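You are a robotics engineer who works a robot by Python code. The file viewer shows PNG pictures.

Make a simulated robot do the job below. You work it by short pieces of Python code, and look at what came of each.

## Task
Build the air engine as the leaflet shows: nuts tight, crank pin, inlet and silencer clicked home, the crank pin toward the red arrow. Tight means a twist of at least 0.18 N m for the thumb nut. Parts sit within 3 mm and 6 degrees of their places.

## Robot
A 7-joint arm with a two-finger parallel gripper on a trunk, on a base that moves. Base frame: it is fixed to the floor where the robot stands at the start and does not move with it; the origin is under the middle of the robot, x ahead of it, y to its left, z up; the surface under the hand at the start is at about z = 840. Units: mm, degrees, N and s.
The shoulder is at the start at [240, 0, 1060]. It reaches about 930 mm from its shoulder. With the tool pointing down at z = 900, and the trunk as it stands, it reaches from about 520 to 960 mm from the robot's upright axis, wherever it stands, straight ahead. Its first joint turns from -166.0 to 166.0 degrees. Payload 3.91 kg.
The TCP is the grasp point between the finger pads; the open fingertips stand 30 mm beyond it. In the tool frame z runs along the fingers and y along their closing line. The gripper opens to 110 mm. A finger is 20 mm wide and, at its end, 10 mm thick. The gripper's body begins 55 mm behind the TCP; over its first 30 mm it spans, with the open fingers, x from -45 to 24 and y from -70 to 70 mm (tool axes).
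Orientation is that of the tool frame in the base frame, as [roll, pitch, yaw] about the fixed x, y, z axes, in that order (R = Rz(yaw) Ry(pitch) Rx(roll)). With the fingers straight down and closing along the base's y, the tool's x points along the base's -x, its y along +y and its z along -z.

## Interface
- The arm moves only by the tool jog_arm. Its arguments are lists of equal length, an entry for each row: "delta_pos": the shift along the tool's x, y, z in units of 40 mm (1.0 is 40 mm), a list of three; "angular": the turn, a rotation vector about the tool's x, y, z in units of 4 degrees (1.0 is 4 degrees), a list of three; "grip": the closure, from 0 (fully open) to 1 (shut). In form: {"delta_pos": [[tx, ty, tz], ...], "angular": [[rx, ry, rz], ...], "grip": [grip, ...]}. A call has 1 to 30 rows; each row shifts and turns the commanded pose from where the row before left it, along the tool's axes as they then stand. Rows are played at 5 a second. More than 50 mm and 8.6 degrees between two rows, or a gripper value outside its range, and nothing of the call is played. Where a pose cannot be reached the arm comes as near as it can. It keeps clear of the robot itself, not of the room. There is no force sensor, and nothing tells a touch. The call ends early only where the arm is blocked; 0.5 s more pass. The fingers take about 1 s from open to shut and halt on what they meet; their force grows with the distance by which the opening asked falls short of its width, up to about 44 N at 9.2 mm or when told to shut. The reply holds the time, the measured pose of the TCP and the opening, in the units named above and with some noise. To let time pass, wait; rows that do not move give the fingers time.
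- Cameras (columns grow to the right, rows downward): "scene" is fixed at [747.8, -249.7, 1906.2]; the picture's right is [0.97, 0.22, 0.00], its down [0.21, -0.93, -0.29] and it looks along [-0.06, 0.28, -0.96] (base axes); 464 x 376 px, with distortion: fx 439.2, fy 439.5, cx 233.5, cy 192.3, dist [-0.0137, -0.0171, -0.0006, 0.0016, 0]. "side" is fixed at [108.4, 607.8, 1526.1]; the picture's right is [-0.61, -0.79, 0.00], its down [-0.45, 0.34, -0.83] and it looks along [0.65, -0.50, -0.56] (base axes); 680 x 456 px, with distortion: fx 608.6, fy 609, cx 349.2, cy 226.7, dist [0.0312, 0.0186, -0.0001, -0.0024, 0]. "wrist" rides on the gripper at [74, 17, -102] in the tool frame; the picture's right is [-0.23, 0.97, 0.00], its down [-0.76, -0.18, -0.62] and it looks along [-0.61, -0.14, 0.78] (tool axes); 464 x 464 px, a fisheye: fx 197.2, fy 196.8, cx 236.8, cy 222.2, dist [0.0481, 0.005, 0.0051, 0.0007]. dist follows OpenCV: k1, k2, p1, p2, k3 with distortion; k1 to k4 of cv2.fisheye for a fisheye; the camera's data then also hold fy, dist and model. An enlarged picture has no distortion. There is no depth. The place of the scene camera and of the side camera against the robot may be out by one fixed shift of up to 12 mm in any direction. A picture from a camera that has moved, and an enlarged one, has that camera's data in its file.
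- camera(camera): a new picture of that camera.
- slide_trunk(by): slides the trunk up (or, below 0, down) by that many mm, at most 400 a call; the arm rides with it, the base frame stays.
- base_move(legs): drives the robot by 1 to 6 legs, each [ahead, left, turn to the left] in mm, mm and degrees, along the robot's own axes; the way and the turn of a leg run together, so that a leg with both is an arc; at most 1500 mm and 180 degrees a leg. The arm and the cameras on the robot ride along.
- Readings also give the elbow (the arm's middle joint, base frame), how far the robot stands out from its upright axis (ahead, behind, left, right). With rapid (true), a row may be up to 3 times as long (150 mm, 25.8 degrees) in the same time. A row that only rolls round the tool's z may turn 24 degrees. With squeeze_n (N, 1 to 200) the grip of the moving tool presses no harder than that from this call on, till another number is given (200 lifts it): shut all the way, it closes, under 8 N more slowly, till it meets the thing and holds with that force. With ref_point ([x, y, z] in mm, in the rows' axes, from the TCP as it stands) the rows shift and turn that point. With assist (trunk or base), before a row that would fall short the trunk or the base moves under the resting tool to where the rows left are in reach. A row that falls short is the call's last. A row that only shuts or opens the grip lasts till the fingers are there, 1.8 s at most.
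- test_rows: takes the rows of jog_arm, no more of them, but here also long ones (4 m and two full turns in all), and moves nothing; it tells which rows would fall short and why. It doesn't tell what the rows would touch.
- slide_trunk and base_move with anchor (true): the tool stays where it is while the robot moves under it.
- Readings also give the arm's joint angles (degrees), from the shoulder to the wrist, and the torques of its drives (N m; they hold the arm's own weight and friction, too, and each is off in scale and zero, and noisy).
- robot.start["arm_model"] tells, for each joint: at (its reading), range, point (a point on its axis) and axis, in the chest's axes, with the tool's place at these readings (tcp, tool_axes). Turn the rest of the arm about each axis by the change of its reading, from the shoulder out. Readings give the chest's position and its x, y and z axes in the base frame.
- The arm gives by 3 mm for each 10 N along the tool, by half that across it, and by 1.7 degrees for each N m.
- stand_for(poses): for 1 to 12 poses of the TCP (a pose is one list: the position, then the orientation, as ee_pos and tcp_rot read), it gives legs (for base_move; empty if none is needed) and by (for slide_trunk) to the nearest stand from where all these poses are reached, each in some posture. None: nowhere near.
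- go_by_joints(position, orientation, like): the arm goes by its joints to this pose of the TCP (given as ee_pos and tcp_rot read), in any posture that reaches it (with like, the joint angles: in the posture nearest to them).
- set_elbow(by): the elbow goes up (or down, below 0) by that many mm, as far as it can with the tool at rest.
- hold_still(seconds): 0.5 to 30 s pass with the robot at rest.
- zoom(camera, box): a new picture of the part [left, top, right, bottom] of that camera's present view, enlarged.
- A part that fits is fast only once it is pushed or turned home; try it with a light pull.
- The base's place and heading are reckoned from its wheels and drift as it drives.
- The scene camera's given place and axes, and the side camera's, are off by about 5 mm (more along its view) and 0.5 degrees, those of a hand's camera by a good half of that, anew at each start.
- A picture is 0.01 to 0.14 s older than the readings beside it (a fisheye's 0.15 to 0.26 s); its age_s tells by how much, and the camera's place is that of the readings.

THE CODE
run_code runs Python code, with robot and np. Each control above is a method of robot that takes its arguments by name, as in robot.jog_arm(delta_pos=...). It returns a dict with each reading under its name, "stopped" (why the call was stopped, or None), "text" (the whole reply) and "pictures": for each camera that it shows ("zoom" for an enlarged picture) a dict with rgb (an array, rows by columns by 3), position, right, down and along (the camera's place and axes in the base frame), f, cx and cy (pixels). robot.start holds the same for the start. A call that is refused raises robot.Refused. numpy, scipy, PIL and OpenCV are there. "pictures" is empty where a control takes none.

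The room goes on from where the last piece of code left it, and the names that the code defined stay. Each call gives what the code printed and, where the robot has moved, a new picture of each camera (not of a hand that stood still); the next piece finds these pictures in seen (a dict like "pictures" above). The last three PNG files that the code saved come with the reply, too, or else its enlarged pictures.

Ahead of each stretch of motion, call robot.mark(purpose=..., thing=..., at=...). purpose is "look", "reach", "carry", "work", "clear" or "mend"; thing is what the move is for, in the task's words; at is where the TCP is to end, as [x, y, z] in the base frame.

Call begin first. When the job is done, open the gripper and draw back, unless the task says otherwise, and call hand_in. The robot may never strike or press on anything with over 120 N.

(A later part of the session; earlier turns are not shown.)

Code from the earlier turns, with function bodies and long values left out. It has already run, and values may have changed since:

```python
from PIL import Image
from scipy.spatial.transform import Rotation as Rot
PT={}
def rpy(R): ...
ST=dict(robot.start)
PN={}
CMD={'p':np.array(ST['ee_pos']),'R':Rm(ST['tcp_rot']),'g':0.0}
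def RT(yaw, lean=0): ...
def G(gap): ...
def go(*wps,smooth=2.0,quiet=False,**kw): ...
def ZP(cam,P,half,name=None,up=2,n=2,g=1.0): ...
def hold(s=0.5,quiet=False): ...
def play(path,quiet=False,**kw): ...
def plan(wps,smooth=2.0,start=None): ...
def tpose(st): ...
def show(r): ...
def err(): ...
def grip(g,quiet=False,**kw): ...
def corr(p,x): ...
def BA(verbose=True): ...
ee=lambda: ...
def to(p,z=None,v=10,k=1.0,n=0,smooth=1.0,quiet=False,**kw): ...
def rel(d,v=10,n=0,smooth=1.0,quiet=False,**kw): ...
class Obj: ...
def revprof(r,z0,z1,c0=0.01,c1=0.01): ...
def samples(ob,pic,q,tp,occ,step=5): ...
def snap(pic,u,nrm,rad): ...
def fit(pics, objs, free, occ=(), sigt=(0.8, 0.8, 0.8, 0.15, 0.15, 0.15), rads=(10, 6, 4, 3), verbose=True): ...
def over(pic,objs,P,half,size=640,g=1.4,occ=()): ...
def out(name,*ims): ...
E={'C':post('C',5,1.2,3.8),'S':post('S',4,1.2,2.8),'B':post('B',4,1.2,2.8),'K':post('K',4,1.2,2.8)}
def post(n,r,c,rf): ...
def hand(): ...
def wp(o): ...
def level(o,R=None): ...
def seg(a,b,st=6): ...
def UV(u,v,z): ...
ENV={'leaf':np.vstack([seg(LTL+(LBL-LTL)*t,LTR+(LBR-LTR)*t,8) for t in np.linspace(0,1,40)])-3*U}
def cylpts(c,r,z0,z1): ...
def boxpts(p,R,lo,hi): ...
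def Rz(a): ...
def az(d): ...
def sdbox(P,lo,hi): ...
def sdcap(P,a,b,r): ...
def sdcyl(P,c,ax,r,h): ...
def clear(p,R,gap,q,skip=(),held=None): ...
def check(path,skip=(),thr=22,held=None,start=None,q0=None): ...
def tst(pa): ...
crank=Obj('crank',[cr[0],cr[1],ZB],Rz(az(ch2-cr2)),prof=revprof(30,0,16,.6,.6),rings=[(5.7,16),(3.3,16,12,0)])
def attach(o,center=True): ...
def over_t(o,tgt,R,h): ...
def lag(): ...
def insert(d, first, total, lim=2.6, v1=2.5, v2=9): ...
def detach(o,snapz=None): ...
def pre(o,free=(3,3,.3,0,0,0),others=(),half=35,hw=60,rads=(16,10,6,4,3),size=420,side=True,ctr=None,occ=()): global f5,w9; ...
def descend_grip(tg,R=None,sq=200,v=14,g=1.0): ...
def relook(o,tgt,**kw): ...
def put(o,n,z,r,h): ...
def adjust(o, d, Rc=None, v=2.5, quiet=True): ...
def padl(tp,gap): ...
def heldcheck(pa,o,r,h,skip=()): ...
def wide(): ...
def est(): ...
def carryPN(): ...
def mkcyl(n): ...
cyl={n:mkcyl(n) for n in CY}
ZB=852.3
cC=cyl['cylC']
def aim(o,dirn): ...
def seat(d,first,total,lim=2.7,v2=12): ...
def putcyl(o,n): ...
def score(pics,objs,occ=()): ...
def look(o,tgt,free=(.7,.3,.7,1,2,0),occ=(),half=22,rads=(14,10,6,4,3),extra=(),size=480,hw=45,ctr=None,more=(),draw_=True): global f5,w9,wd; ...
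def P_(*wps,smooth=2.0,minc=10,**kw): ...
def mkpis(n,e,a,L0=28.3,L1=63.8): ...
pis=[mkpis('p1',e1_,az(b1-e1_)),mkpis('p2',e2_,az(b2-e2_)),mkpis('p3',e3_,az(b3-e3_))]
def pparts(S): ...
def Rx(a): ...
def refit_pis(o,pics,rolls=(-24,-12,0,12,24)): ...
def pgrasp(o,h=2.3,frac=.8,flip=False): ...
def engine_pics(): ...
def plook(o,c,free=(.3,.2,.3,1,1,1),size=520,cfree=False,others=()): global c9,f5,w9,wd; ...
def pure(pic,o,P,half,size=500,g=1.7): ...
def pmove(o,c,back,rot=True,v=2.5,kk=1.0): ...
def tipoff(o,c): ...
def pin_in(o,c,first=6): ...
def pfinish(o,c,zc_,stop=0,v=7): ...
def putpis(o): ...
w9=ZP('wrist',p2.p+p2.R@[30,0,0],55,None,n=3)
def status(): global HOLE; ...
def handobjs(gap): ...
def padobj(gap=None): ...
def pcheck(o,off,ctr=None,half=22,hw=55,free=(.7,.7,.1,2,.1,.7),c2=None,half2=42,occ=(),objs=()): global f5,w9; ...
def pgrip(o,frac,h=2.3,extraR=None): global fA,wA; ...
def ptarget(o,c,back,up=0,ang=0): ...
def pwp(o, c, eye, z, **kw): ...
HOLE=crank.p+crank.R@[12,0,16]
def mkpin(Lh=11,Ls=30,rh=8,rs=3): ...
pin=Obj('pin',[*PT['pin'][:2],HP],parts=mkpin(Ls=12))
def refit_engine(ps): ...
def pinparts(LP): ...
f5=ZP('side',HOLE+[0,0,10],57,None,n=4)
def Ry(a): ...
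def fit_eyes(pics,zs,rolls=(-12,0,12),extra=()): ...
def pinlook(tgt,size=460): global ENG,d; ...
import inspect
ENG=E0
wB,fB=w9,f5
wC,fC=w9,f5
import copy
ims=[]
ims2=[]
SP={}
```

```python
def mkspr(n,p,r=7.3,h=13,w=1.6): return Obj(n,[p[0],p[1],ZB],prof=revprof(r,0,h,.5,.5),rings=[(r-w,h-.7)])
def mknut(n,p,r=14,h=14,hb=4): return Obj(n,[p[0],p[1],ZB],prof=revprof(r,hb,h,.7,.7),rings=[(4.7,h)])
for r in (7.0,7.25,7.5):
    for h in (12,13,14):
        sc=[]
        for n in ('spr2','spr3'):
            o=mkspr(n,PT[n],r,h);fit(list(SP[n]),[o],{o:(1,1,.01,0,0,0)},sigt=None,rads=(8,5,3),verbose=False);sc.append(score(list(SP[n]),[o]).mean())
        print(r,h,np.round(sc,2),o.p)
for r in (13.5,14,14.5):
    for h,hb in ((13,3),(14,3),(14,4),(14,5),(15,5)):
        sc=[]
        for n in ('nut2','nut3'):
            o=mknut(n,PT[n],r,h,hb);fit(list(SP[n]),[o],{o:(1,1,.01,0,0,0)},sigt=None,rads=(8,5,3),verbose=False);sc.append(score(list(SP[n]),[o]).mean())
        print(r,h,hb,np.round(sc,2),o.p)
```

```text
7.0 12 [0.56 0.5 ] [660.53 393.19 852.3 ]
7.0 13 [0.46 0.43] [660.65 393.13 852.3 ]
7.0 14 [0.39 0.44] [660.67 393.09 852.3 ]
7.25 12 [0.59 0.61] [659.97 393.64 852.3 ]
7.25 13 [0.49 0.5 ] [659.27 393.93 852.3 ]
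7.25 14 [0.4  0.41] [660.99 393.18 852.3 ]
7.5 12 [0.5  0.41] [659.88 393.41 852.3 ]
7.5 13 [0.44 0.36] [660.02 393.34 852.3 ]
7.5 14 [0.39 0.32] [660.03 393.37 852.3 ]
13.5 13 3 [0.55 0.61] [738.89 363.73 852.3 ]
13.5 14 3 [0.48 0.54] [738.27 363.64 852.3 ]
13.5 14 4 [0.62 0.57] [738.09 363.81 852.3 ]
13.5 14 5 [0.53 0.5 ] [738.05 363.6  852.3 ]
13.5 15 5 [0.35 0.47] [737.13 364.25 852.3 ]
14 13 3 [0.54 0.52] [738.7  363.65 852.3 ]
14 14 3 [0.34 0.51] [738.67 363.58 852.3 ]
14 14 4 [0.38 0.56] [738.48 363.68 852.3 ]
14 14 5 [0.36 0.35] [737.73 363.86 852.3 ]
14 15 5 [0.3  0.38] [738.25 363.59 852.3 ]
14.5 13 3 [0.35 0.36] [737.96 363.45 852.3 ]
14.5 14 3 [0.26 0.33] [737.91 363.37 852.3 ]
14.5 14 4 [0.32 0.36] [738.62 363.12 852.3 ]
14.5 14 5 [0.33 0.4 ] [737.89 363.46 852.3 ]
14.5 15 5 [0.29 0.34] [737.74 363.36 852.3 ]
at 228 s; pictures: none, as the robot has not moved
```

```python
spr={n:mkspr(n,PT[n],7.2,12) for n in ('spr1','spr2','spr3')};nut={n:mknut(n,PT[n],13.55,14,4) for n in ('nut1','nut2','nut3')}
ims=[];ims2=[]
for n,o in {**spr,**nut}.items():
    pics=list(SP[n]) if n not in('spr1','nut1') else [SP[n][1]]
    fit(pics,[o],{o:(1,1,.01,0,0,0)},sigt=None,rads=(8,5,3),verbose=False);print(n,o.p)
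    ims.append(over(SP[n][0],[o],o.p+[0,0,6],20,300,g=1.6));ims2.append(over(SP[n][1],[o],o.p+[0,0,6],20,300,g=1.2))
Image.fromarray(np.vstack([np.hstack(ims),np.hstack(ims2)])).save('o1.png')
print(ENV['pin'].min(0),ENV['pin'].max(0))
```

```text
spr1 [734.38 101.61 852.3 ]
spr2 [709.36 404.36 852.3 ]
spr3 [660.   393.63 852.3 ]
nut1 [682.72 -11.9  852.3 ]
nut2 [ 767.53 -266.08  852.3 ]
nut3 [738.11 363.8  852.3 ]
[738.72  62.95 852.3 ] [754.72  78.95 876.3 ]
at 228 s; pictures: o1.png
```

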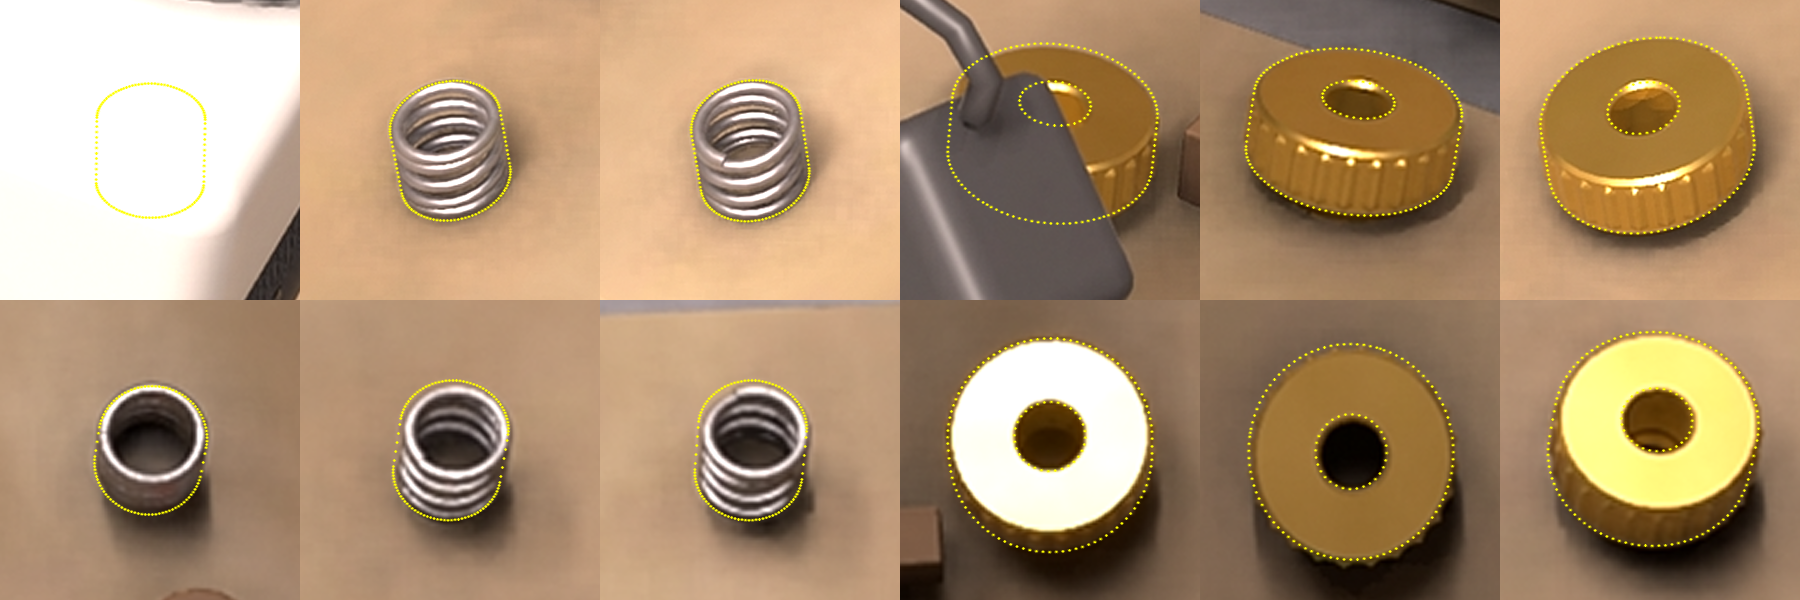

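```python
go(dict(p=CMD['p']+[0,0,-6.5],v=4),smooth=1);print(lag())
robot.mark(purpose='clear',thing='crank pin',at=[612,212,972])
grip(G(26),quiet=True)
go(dict(p=[612,212,972],v=20),smooth=1.5)
hold(quiet=True)
pin.tool=False;pin.p=HOLE+[0,0,-10.7];pin.R=np.eye(3)
k=carryPN();w9=ZP('wrist',HOLE+[0,0,20],50,None);f5=ZP('side',HOLE+[0,0,20],57,None);wd=wide()
E0=[o for o in ENG if o not in pis]
fit(wd+[w9,f5],E0+[pin],{pin:(.5,.5,1,.5,.5,0),crank:(.2,.2,.5,.3,.3,0)},sigt=(2,2,2,.18,.18,.18),rads=(14,10,6,4,3),occ=pis)
out('o1',over(f5,[pin,crank],HOLE+[0,0,20],35,600,g=1.8,occ=pis),over(w9,[pin,crank],HOLE+[0,0,20],35,600,g=2,occ=pis))
```

```text
t 228.6 pos [609.4 215.5 943.9] err [-0.04 -1.21  0.81] [-0.1  -0.18  0.12] cam [-0.6  1.5  0.9] gap 14.1 q [33.2, 101.7, -82.0, 122.5, -82.3, 85.1, -119.6] tq [-0.23, 15.62, 8.1, -1.27, -0.32, -0.57, -0.07] elb [553.4, -163.6, 1134.0] 
[-0.8  -0.58  1.47]
t 230.6 pos [612.6 210.9 972.7] err [ 0.6 -1.1  0.7] [-0.1  -0.18  0.12] cam [ 0.7  1.5 -1.2] gap 26.5 q [34.0, 103.2, -78.7, 121.1, -79.1, 87.1, -121.2] tq [-0.12, 17.03, 9.4, -1.18, -0.13, 0.07, -0.05] elb [545.7, -166.2, 1147.5] 
fit [('wr', 'S', 101, 1.1), ('wr', 'B', 5, 1.2), ('wr', 'K', 105, 0.9), ('wr', 'air', 130, 1.2), ('wr', 'exh', 29, 0.6), ('wr', 'tri', 29, 0.7), ('wr', 'plate', 304, 0.6), ('wr', 'crank', 90, 0.4), ('wr', 'silver', 43, 0.2), ('wr', 'blue', 41, 0.4), ('wr', 'black', 72, 0.8), ('wr', 'cylC', 239, 0.7), ('wr', 'cylA', 50, 0.5), ('wr', 'cylB', 175, 0.6), ('wr', 'pin', 104, 0.7), ('wr', 'exh', 34, 0.7), ('wr', 'tri', 77, 0.5), ('wr', 'plate', 4, 1.2), ('wr', 'crank', 242, 0.5), ('wr', 'blue', 29, 0.4), ('wr', 'cylC', 94, 1.9), ('wr', 'cylA', 75, 1.3), ('wr', 'cylB', 181, 1.5), ('wr', 'pin', 116, 1.0), ('si', 'S', 51, 1.0), ('si', 'K', 119, 0.6), ('si',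 'air', 150, 0.6), ('si', 'exh', 150, 0.7), ('si', 'tri', 57, 0.4), ('si', 'plate', 83, 0.4), ('si', 'crank', 181, 0.7), ('si', 'silver', 86, 0.4), ('si', 'blue', 45, 0.4), ('si', 'cylC', 148, 0.8), ('si', 'cylA', 187, 0.5), ('si', 'cylB', 296, 0.7), ('si', 'pin', 94, 0.6)]
  pin [611.59 217.73 875.95] rpy [0.2 0.3 0. ]
  crank [607.84 229.44 869.75] rpy [  0.1  -0.1 -74. ]
  hand 74 [ 0.67 -0.21 -0.67  0.22  0.3   0.06]
at 231 s; pictures: scene, wrist, side, o1.png
```

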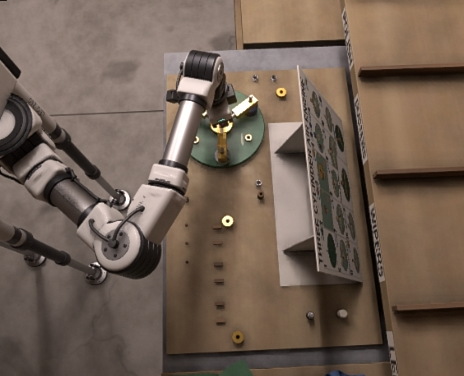

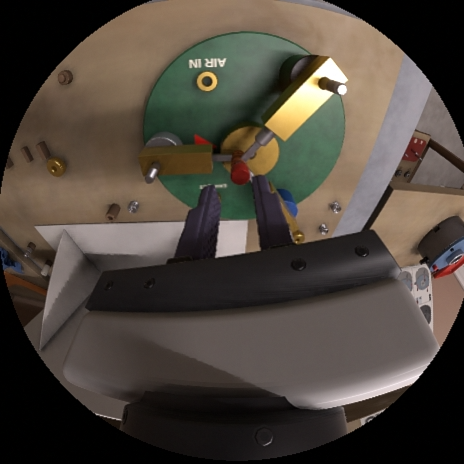

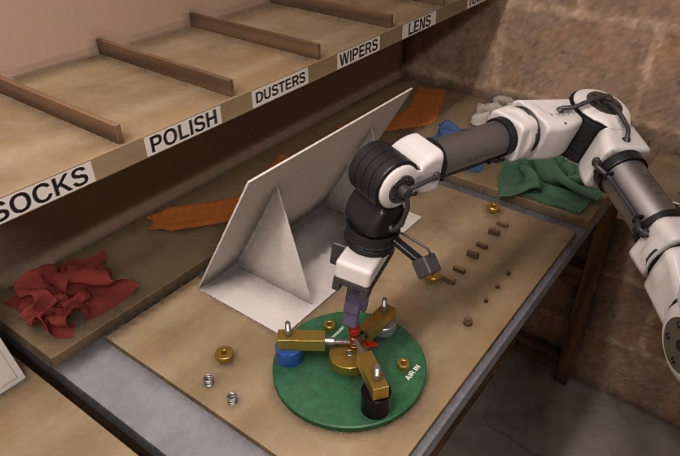

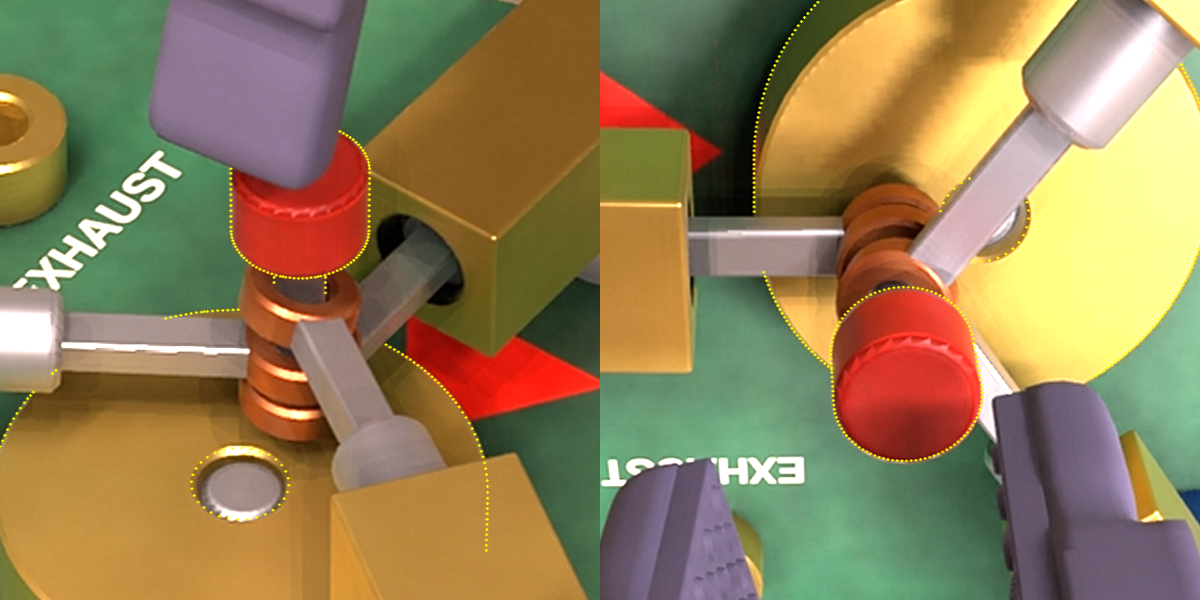

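```python
print([(o.name,(o.p-HOLE).round(2),rpy(o.R).round(1)) for o in pis])
for o in pis: print(o.name,[(s.name,s.p,s.prof,s.box) for s in o.parts] if o is pis[0] else '',o.prof,o.box,o.rings)
fit_eyes([w9,f5],zs=[(19,21),(11.5,13.5),(4.5,6)][::-1],extra=[pin])
fit([w9,f5]+wd,list(cyl.values())+pis+[pin],{o:(.3,.3,.3,1,1,1) for o in cyl.values()},sigt=None,rads=(8,5,3),verbose=False);status()
out('o1',over(f5,pis+list(cyl.values()),HOLE+[0,0,20],40,700,g=1.8,occ=[pin]),over(w9,pis+list(cyl.values()),HOLE+[0,0,20],40,700,g=2,occ=[pin]))
ENV['cpin']=cylpts(HOLE,8,915,927)
s1=spr['spr1']
for yaw in (-20,-30,-40):
    R=RT(yaw,0)
    try: pa=P_(dict(p=[650,185,985],v=35),dict(p=[s1.p[0]-8,s1.p[1]+7,950],R=R,v=40),dict(p=[s1.p[0],s1.p[1],ZB+33+22],v=25),dict(p=[s1.p[0],s1.p[1],ZB+33],v=15),skip=('spr1',))
    except RuntimeError as e: print(e)
```

```text
[('p1', array([ 0.02, -0.31,  4.48]), array([ -0.6,  -4.4, -74.5])), ('p2', array([ 0.18,  0.56, 11.58]), array([ 0.4, -4.3, 52.6])), ('p3', array([ 0.18,  0.41, 18.86]), array([-13.6,  -6. , 160.8]))]
p1 [('eye', array([0., 0., 0.]), [(6.1499999999999995, -2.5), (6.85, -1.8), (6.85, 1.8), (6.1499999999999995, 2.5)], None), ('rod', array([0., 0., 0.]), None, ([6, -2.75, -2.2], [28.3, 2.75, 2.2])), ('body', array([0., 0., 0.]), [(5.0, 28.3), (6.0, 29.3), (6.0, 62.8), (4.8, 64.0)], None)] None None []
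p2  None None []
p3  None None []
p3 0.72 [ 0.27 -0.19 19.64] [-11.5  -5.  160.5]
p2 0.64 [ 0.17 -0.1  11.42] [10.9 -4.  52.6]
p1 0.8 [0.24 0.06 5.87] [  0.5  -1.  -74.5]
crank [607.84 229.44 869.75] -74.0 [('cylA', [0.5, 1.7, -127.8]), ('cylB', [0.6, 0.1, 104.6]), ('cylC', [0.8, 1.2, -20.1])] [('p1', [0.3, 0.09, 5.89], [0.5, -1.0, -74.5]), ('p2', [0.23, -0.07, 11.44], [10.9, -4.0, 52.6]), ('p3', [0.32, -0.15, 19.66], [-11.5, -5.0, 160.5])]
13 rows; ik 0.0 q [ 40.  99. -92. 103. -82.  86. -98.] q7 -126 -98 elbow [ 536. -200. 1111.] {'wrist/leaf': (2, 10), 'fing/pin': (4, 12)}
path too close: {('wrist', 'leaf'): np.float64(3.2530927885353336)} ik 0.0
15 rows; ik 0.0 q [ 40.  99. -93. 103. -81.  85. -88.] q7 -126 -88 elbow [ 535. -199. 1116.] {'wrist/leaf': (1, 12), 'fing/pin': (8, 13)}
path too close: {('wrist', 'leaf'): np.float64(9.933854747625787)} ik 0.0
16 rows; ik 0.0 q [ 40. 100. -94. 103. -81.  84. -78.] q7 -126 -78 elbow [ 535. -199. 1120.] {'wrist/leaf': (1, 13)}
path too close: {('wrist', 'leaf'): np.float64(2.6431600157894195)} ik 0.0
at 231 s; pictures: o1.png
```

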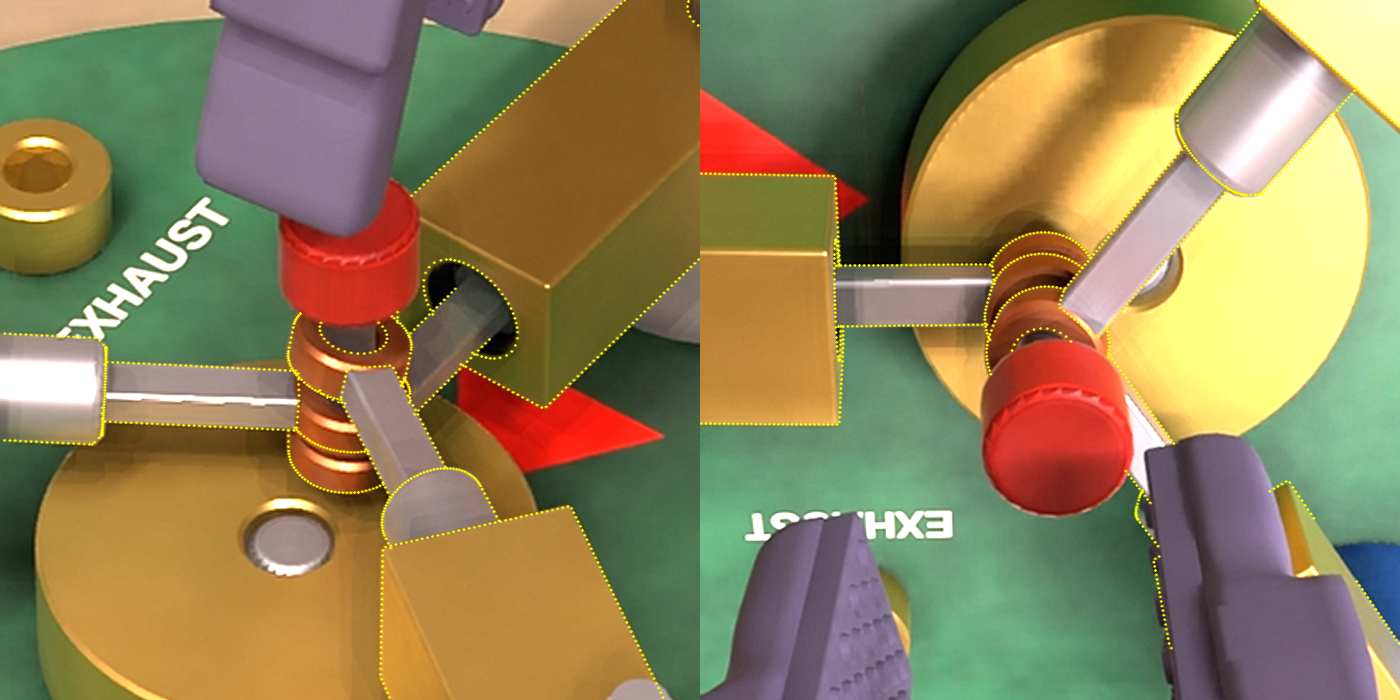

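```python
a=ZP('side',HOLE+[0,0,16],30,None,n=4);a['hand']=True
b=ZP('wrist',HOLE+[-5,3,16],39,None,n=4)
print(a['f'],b['f'],a['rgb'].shape)
out('o1',over(a,[],HOLE+[-3,6,16],28,900,g=1.8),over(b,[],HOLE+[-5,3,16],32,900,g=1.8))
for o in pis:
    rod=o.parts[1];print(rod.R,rod.polys)
```

```text
13560.8 2063.0 (910, 1360, 3)
[[1. 0. 0.]
 [0. 1. 0.]
 [0. 0. 1.]] []
[[1. 0. 0.]
 [0. 1. 0.]
 [0. 0. 1.]] []
[[1. 0. 0.]
 [0. 1. 0.]
 [0. 0. 1.]] []
at 231 s; pictures: o1.png
```

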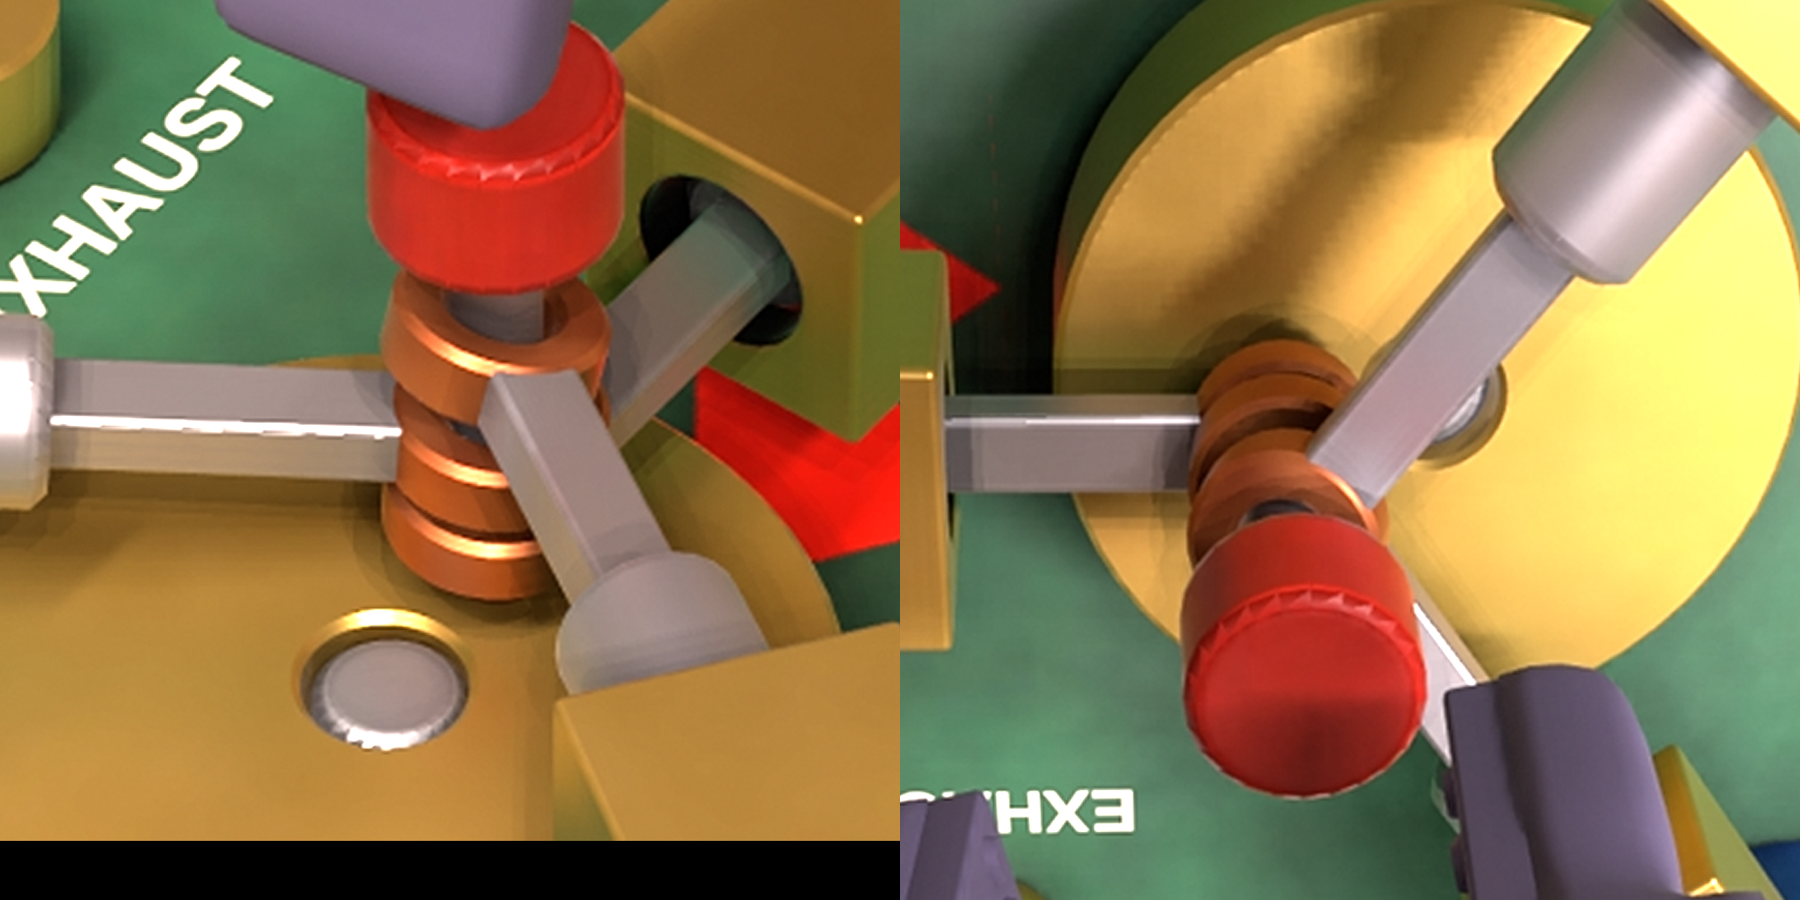

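```python
p1,p2,p3=pis
for o in pis:
    o.parts[1].polys=[[[7,s*2.75,2.2],[28,s*2.75,2.2]] for s in(-1,1)]
p2.R=Rz(52.6)@Ry(-4.2)@Rx(.5);p2.p=HOLE+[.2,0,11.6]
fit([w9,f5],pis,{p2:(.3,.3,.3,2,.5,.3),p3:(.3,.3,.3,2,.5,.3),p1:(.3,.3,.3,2,.5,.3)},sigt=None,rads=(5,3),verbose=False,occ=list(cyl.values())+[pin]);status()
print(cC.p,cC.box,cC.rings, 'face r', [(cC.p+cC.R@[x,0,0]-p3.p)@p3.R[:,0] for x in (cC.box[0][0],cC.box[1][0])])
ax3=p3.R[:,0];y3=az(ax3)-180
cg=p3.p+ax3*28.5;R=RT(y3,0);tg=cg+[0,0,30-3.5];print(cg,tg,y3)
pa=P_(dict(p=(CMD['p']+tg)/2+[0,0,18],R=RT(5,4),v=12),dict(p=tg+[0,0,14],R=R,v=12,g=G(22)),skip=('p3',),smooth=1.5)
robot.mark(purpose='mend',thing='piston',at=tg.round(1).tolist())
play(pa);hold(quiet=True)
k=carryPN();w9=ZP('wrist',cg,50,None);f5=ZP('side',cg,57,None);wd=wide();pd=padobj()
fit(wd+[w9,f5],ENG+[pin,pd],{p3:(.2,.2,.2,1,.3,.2)},sigt=(2,2,2,.18,.18,.18),rads=(14,10,6,4,3),verbose=False)
tp=hand();print('hand-cmd',tp[0]-CMD['p'],'piston in hand',tp[1].T@(p3.p+p3.R[:,0]*28.5-tp[0]),rpy(p3.R))
out('o1',over(f5,[p3,pd,cC],cg,35,600,g=1.8,occ=[pin]),over(w9,[p3,pd,cC],cg,35,600,g=2,occ=[pin]))
```

```text
crank [607.84 229.44 869.75] -74.0 [('cylA', [0.5, 1.7, -127.8]), ('cylB', [0.6, 0.1, 104.6]), ('cylC', [0.8, 1.2, -20.1])] [('p1', [0.28, 0.1, 5.89], [0.8, -0.9, -74.4]), ('p2', [0.06, -0.09, 11.58], [0.4, -3.9, 52.7]), ('p3', [0.32, -0.11, 19.74], [-10.8, -5.0, 160.6])]
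[521.7  250.36 900.75] ([-15.8, -10.78, 0.22], [51.8, 10.78, 19.78]) [(4.7, 20.0)] face r [np.float64(110.45242962633122), np.float64(43.00173959026626)]
[584.67 227.28 907.98] [584.67 227.28 934.48] -19.442590188976226
8 rows; ik 0.0 q [ 29. 108. -85. 120. -72.  85. -70.] q7 -118 -70 elbow [ 556. -133. 1171.] {'fing/cylC': (5, 7), 'fing/cpin': (6, 5)}
t 233.2 pos [583.8 227.1 947.4] err [-0.87 -0.18 -1.08] [-0.09  0.03 -0.16] cam [ 1.4 -0.3 -0.7] gap 22.2 q [28.7, 107.7, -85.2, 119.7, -72.3, 85.4, -69.4] tq [0.34, 16.26, 9.78, -1.17, -0.14, 0.1, -0.03] elb [556.9, -130.4, 1170.5] 
hand-cmd [-0.11 -0.7  -1.15] piston in hand [ 0.07  0.53 39.3 ] [-11.22  -5.18 160.59]
at 234 s; pictures: scene, wrist, side, o1.png
```

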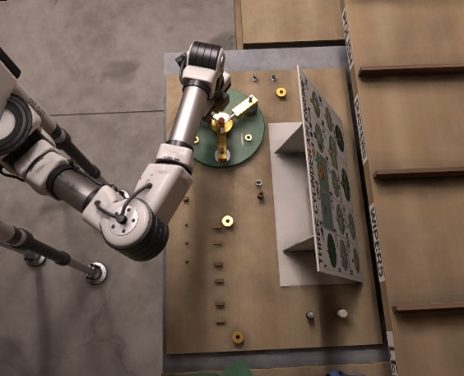

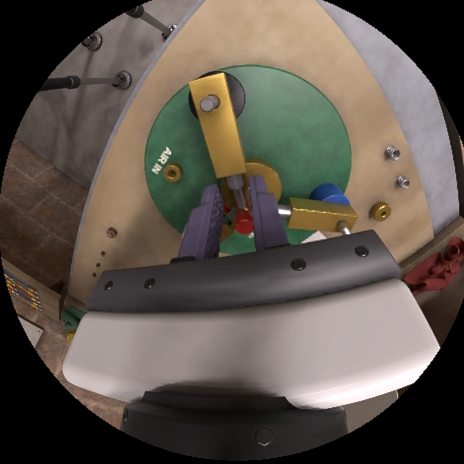

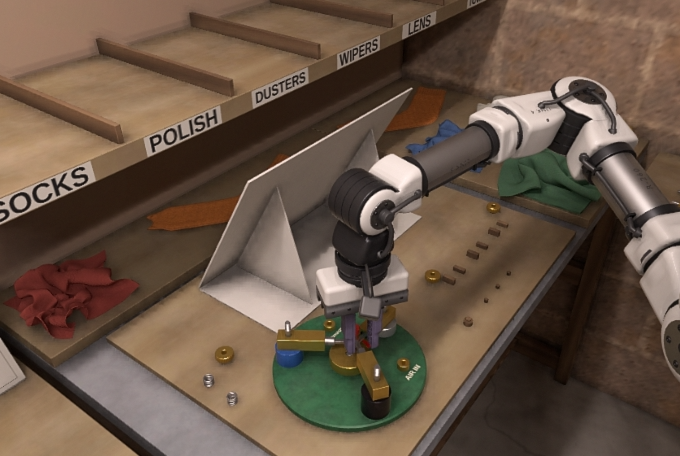

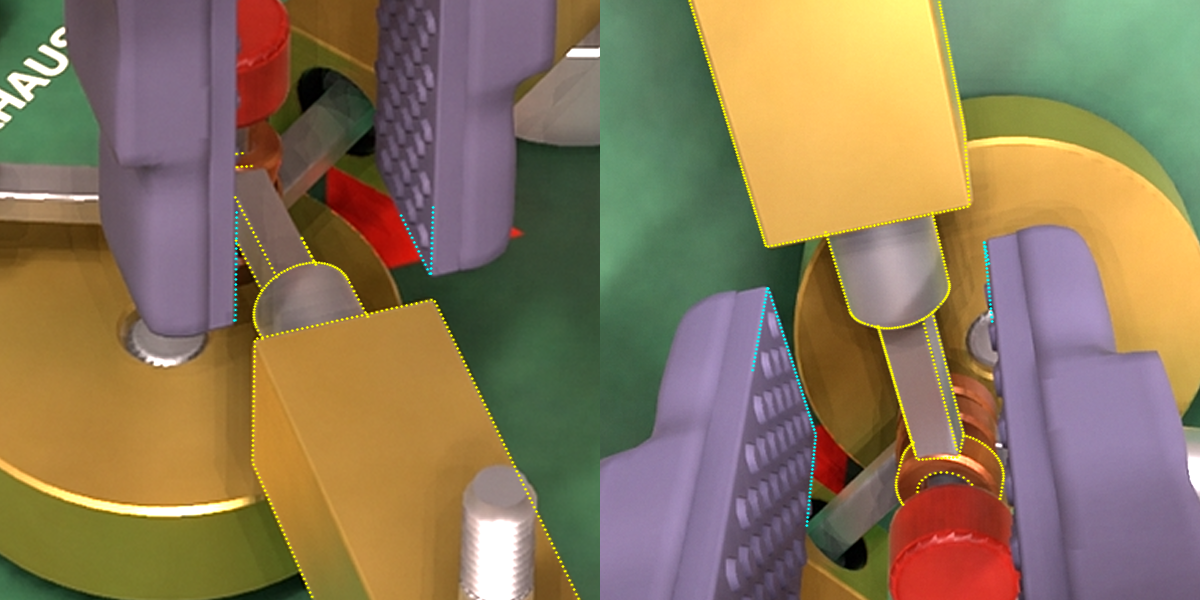

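```python
R=CMD['R'];go(dict(p=CMD['p']+R@[0,.53,12.6],v=8),smooth=1.5,quiet=True)
grip(1.0,squeeze_n=10)
c=CMD['p']+R@[0,0,26.6];ax3=p3.R[:,0]
wps=[]
for t in (.5,1):
    Rc=Rot.from_rotvec(ax3*np.radians(11.5*t)).as_matrix();wps.append(dict(p=c+[0,0,2.0*t]+Rc@(CMD['p']-c),R=Rc@R,w=3,v=3))
go(*wps,smooth=1);hold(quiet=True)
k=carryPN();w9=ZP('wrist',cg,50,None);f5=ZP('side',cg,57,None);wd=wide();pd=padobj()
p3.R=Rz(160.6)@Ry(-3);p3.p=HOLE+[.3,0,22.5]
fit(wd+[w9,f5],ENG+[pin,pd],{p3:(.5,.5,2,4,2,.5),cC:(.2,.2,.2,1,1,1),pin:(1,1,.1,0,0,0)},sigt=(2,2,2,.18,.18,.18),rads=(14,10,6,4,3),verbose=False)
tp=hand();print('hand-cmd',tp[0]-CMD['p'],'piston in hand',tp[1].T@(p3.p+p3.R[:,0]*28.5-tp[0]),rpy(p3.R),p3.p-HOLE,pin.p-HOLE)
out('o1',over(f5,[p3,pd,cC,pin],cg,35,600,g=1.8),over(w9,[p3,pd,cC,pin],cg,35,600,g=2))
```

```text
t 236.4 pos [584.4 226.2 934.1] err [-0.44 -1.58 -1.78] [ 0.03 -0.22  0.04] cam [ 0.9  0.6 -0.8] gap 10.7 q [28.5, 106.9, -86.7, 120.3, -73.9, 84.3, -69.1] tq [-0.2, 17.11, 9.6, -1.24, -0.06, 0.07, -0.04] elb [557.9, -133.2, 1164.6] 
t 237.8 pos [586.9 230.9 934.2] err [ 0.35 -1.88 -3.15] [-0.14 -0.27 -0.09] cam [-0.8  1.9  1.2] gap 10.7 q [20.8, 109.1, -90.6, 113.2, -68.9, 92.8, -70.7] tq [0.1, 19.16, 9.96, -1.11, 0.01, 0.34, -0.02] elb [571.3, -86.8, 1178.5] 
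hand-cmd [-0.52 -0.52 -1.28] piston in hand [-0.16  0.08 26.38] [ -0.55  -2.33 160.34] [ 0.28 -0.09 23.25] [ 0.42 -0.1  -9.83]
at 238 s; pictures: scene, wrist, side, o1.png
```

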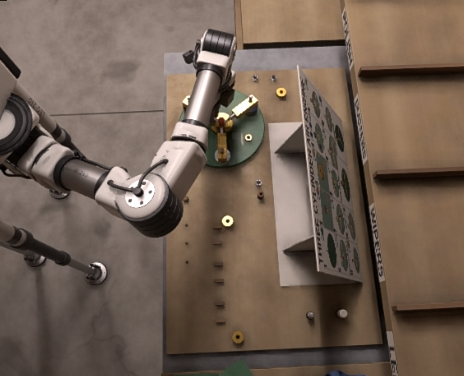

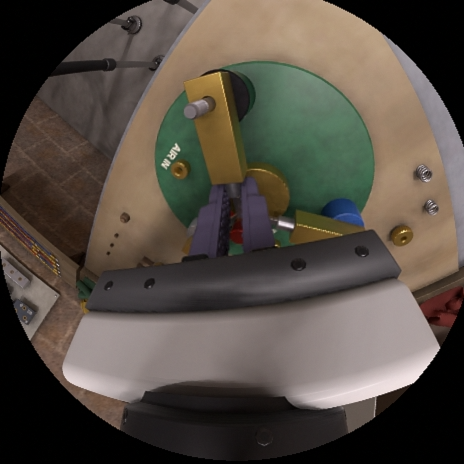

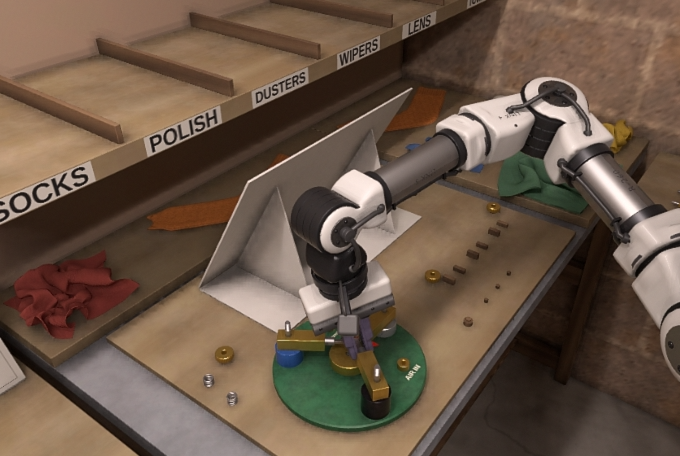

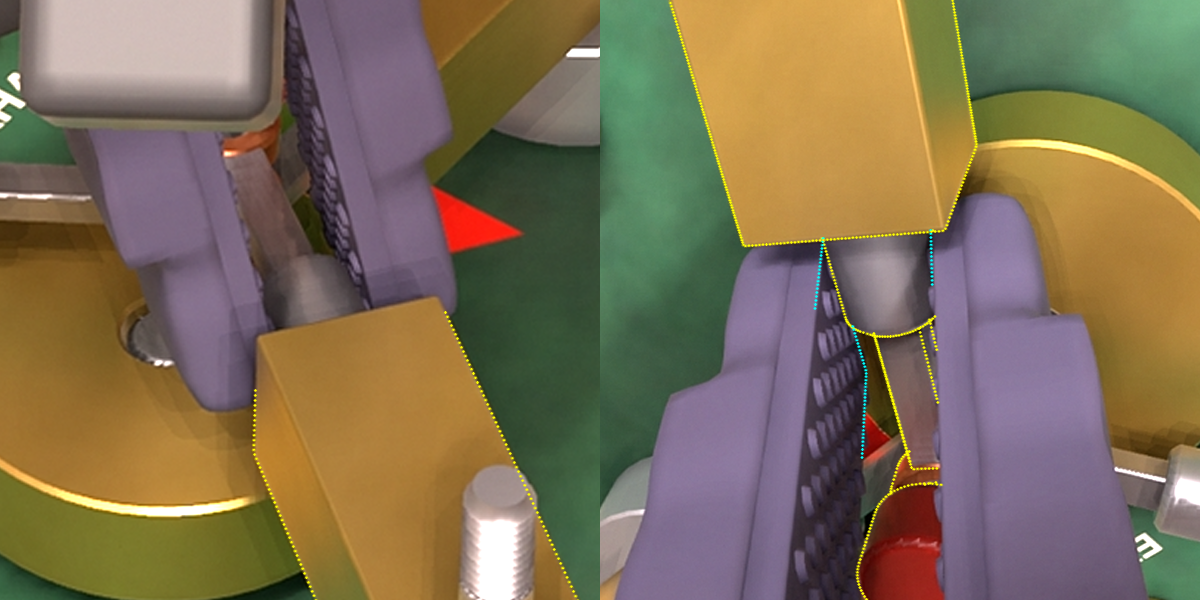

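```python
def sprgrasp(o,R,zt=3.5):
    # TCP such that the finger ends' middle stands zt above the board with the spring's middle on the finger axis
    a=R[:,2];c=o.p+[0,0,7.0];s=(c[2]-(ZB+zt))/-a[2]
    return c+a*s-30*a
R=RT(-32,10);tg=sprgrasp(s1,R,4.0);print(tg)
C0=dict(CMD);CMD['g']=G(24)
up=CMD['p']-CMD['R'][:,2]*28
pa=P_(dict(p=up,v=20),dict(p=[612,208,988],R=RT(-24,4),v=30),dict(p=[690,135,965],R=R,v=42),dict(p=tg+[-3,2,40],v=35),dict(p=tg+[0,0,19],v=18),skip=('spr1','p3'))
CMD.update(C0)
robot.mark(purpose='clear',thing='piston',at=up.round(1).tolist())
grip(G(24),quiet=True)
robot.mark(purpose='reach',thing='spring',at=tg.round(1).tolist())
play(pa);hold(quiet=True)
def sprpre(o,side=True):
    global w9,f5
    k=carryPN();c=o.p+[0,0,6];w9=ZP('wrist',c,45,None);f5=ZP('side',c,57,None);pd=padobj();p0=o.p.copy()
    pics=[w9,f5] if side else [w9]
    PN[k]=np.r_[est()[0]-tpose(ST)[0],0,0,0]
    fit(pics,[o,pd],{o:(.3,.3,.01,0,0,0)},sigt=(2,2,1,.15,.15,.15),rads=(16,10,6,4,3),verbose=False)
    tp=hand();print('moved',o.p-p0,'hand-cmd',tp[0]-CMD['p'],'score',score(pics,[o,pd]))
    out('o1',over(f5,[o,pd],c,30,480,g=1.6),over(w9,[o,pd],c,30,480,g=1.6))
sprpre(s1)
ea,eb,ec=engine_pics();refit_engine(pis)
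```

```text
[730.41 104.09 885.84]
11 rows; ik 0.0 q [ 40. 106. -94. 108. -86.  83. -79.] q7 -79 -71 elbow [ 530. -193. 1153.] {'fing/cylC': (5, 0), 'fing/pin': (8, 10), 'fing/cpin': (11, 1)}
t 241.7 pos [728.8 104.3 904.6] err [-1.61  0.21 -0.24] [ 0.17 -0.1  -0.07] cam [ 2.  -0.2 -1.1] gap 24.0 q [39.7, 102.3, -92.2, 108.7, -88.9, 85.8, -78.8] tq [0.62, 19.58, 9.93, -1.26, -0.33, 0.03, -0.05] elb [531.7, -196.2, 1136.6] 
moved [ 0.44 -0.04  0.  ] hand-cmd [-0.18 -0.33  0.36] score [0.34 0.74]
crank [607.88 229.46 869.74] -74.0 [('cylA', [0.5, 1.9, -127.7]), ('cylB', [0.4, 0.4, 104.8]), ('cylC', [0.8, 0.9, -20.5])] [('p1', [0.17, 0.18, 6.06], [2.5, -1.0, -74.6]), ('p2', [-0.02, -0.15, 11.57], [-0.7, -4.0, 52.8]), ('p3', [0.47, -0.08, 21.25], [-3.1, -3.6, 160.9])]
at 242 s; pictures: scene, wrist, side, o1.png, o2.png
```

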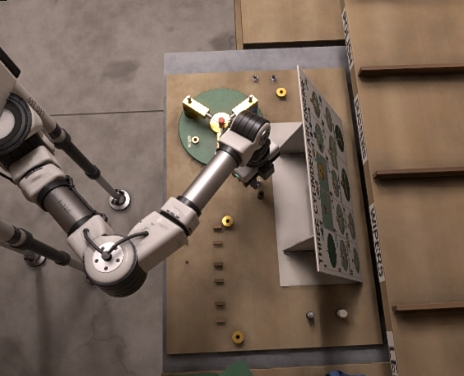

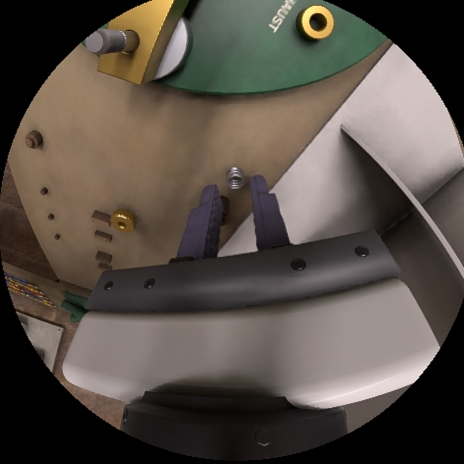

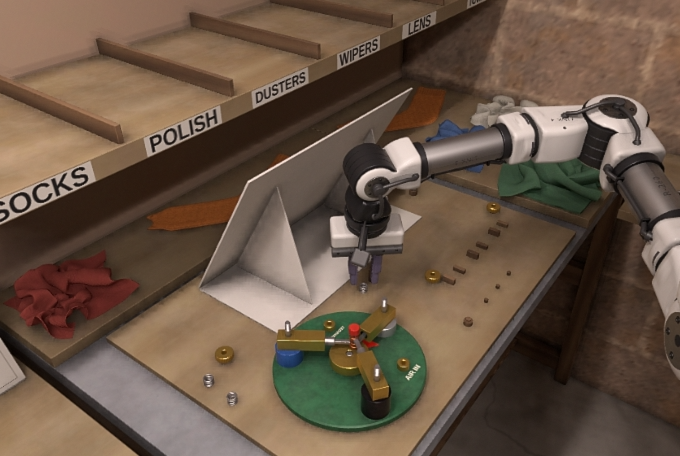

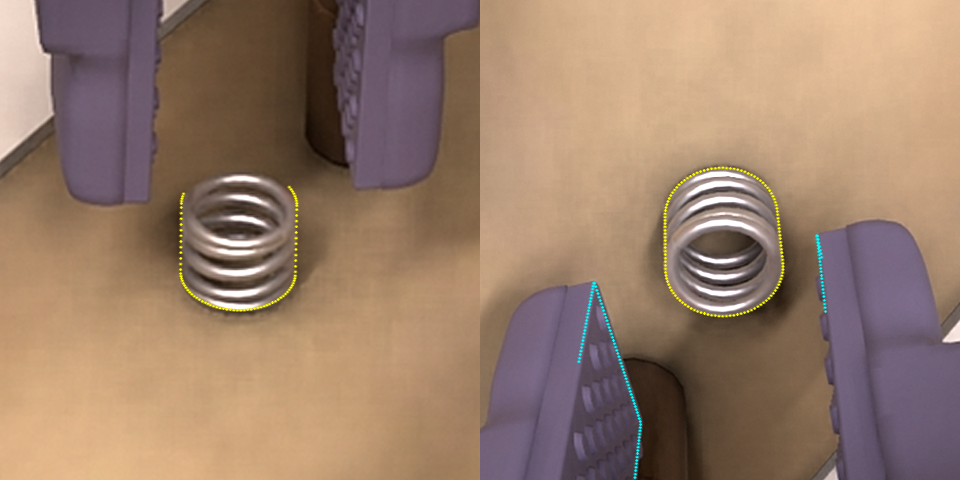

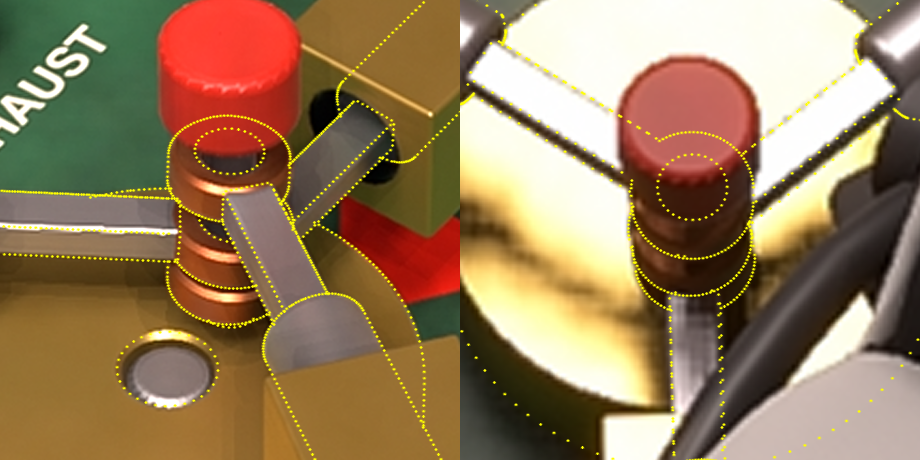

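```python
ENG.append(pin)
for o in spr.values(): o.prof=revprof(7.05,0,12,.5,.5);o.rings=[(5.5,11.3)];o._cl=None
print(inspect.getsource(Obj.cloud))
tg=sprgrasp(s1,CMD['R'],4.0)
descend_grip(tg,sq=20);attach(s1)
CT={'S':902.7,'B':911.8,'K':920.6}
def posttop(k): return E[k].p.copy()
Rp=RT(18,10);tgt=posttop('S');hv=over_t(s1,tgt,Rp,6)
pa=P_(dict(p=CMD['p']+[-4,2,30],v=20),dict(p=[700,118,962],R=RT(-15,10),v=36),dict(p=hv+[8,-4,10],R=RT(14,10),v=36),dict(p=hv,R=Rp,v=10),skip=('spr1',))
robot.mark(purpose='carry',thing='spring',at=over_t(s1,[tgt[0],tgt[1],CT['S']],Rp,0).round(1).tolist())
play(pa);hold(quiet=True)
d=look(s1,tgt,free=(.7,.3,.7,1,2,0))
```

```text
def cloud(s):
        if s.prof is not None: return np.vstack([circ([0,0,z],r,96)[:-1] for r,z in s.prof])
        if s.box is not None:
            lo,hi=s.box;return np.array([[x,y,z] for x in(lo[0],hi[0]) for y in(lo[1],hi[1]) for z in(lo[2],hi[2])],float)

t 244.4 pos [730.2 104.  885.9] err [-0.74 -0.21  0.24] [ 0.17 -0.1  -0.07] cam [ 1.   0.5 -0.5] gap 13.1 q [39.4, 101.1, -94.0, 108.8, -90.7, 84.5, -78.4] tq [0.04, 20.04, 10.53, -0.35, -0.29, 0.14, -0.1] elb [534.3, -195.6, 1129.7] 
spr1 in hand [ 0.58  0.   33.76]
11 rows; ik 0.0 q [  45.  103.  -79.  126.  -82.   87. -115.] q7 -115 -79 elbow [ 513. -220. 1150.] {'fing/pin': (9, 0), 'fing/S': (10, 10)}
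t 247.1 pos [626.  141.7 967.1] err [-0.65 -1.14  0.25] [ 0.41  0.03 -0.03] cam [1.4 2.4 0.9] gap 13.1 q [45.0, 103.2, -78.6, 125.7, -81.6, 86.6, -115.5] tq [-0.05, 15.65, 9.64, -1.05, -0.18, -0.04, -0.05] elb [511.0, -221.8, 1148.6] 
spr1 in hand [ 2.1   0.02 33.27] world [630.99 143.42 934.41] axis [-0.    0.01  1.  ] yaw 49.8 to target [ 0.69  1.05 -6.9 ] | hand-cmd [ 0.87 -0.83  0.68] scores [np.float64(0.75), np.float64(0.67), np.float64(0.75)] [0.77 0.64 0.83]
at 248 s; pictures: scene, wrist, side, o1.png
```

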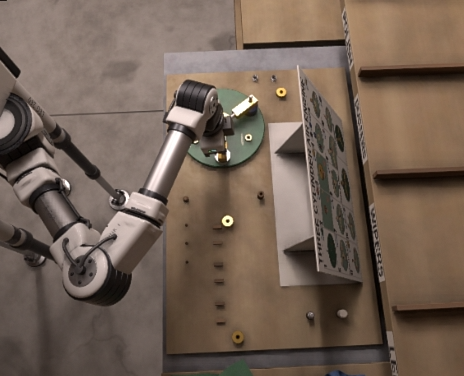

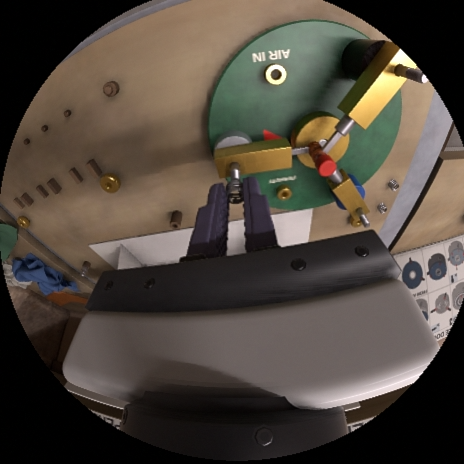

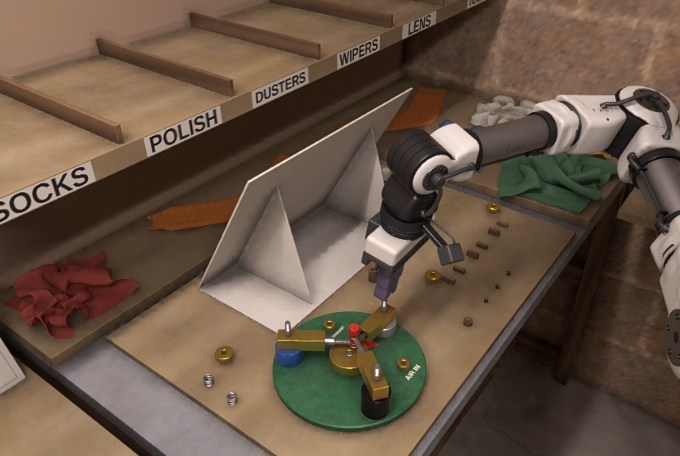

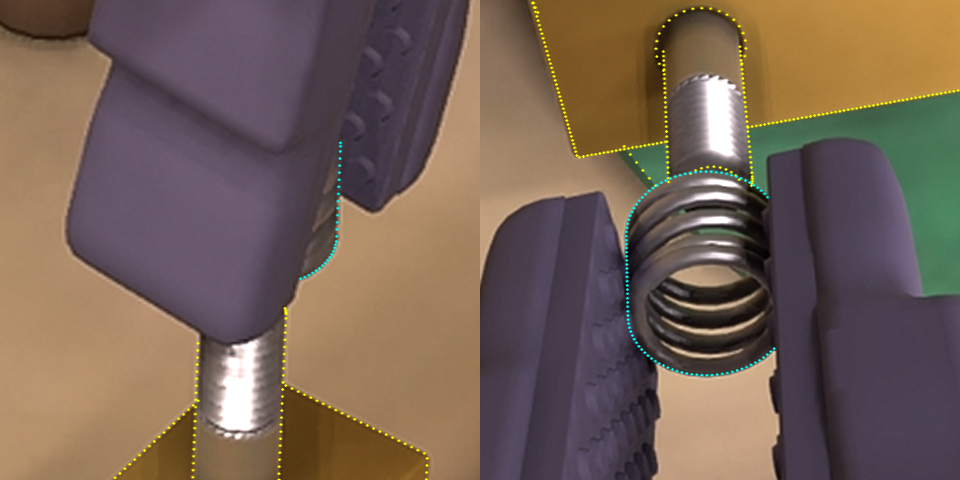

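```python
ok=seat(d,5,24.2);print(ok,ST['joint torques'])
d=relook(s1,[tgt[0],tgt[1],CT['S']])
```

```text
t 249.2 pos [626.3 143.7 954.2] err [-1.04 -0.2  -0.76] [ 0.41  0.03 -0.13] cam [ 0.8 -0.2 -0.7] gap 13.1 q [44.7, 102.5, -80.4, 126.3, -83.3, 85.6, -114.8] tq [0.09, 16.4, 9.23, -0.65, -0.26, 0.0, 0.02] elb [514.3, -219.2, 1143.7] 
lag [-0.78 -0.65 -1.09]
t 250.3 pos [627.2 142.7 936.2] err [-0.14 -1.2   0.44] [ 0.44 -0.07 -0.13] cam [-0.6  0.  -0.7] gap 13.1 q [44.7, 101.4, -82.7, 127.1, -85.7, 84.3, -114.4] tq [-0.79, 15.61, 8.31, -0.45, -0.01, 0.17, -0.04] elb [515.0, -225.5, 1139.8] 
lag [-0.95 -1.47  0.02]
True [-0.79, 15.61, 8.31, -0.45, -0.01, 0.17, -0.04]
spr1 in hand [ 2.1   0.05 33.27] world [630.97 143.91 902.98] axis [-0.    0.01  1.  ] yaw 49.8 to target [ 0.71  0.56 -0.28] | hand-cmd [ 0.11 -1.39  0.33] scores [np.float64(0.72), np.float64(0.72), np.float64(0.72)] [0.74 0.66 0.76]
at 251 s; pictures: scene, wrist, side, o1.png
```

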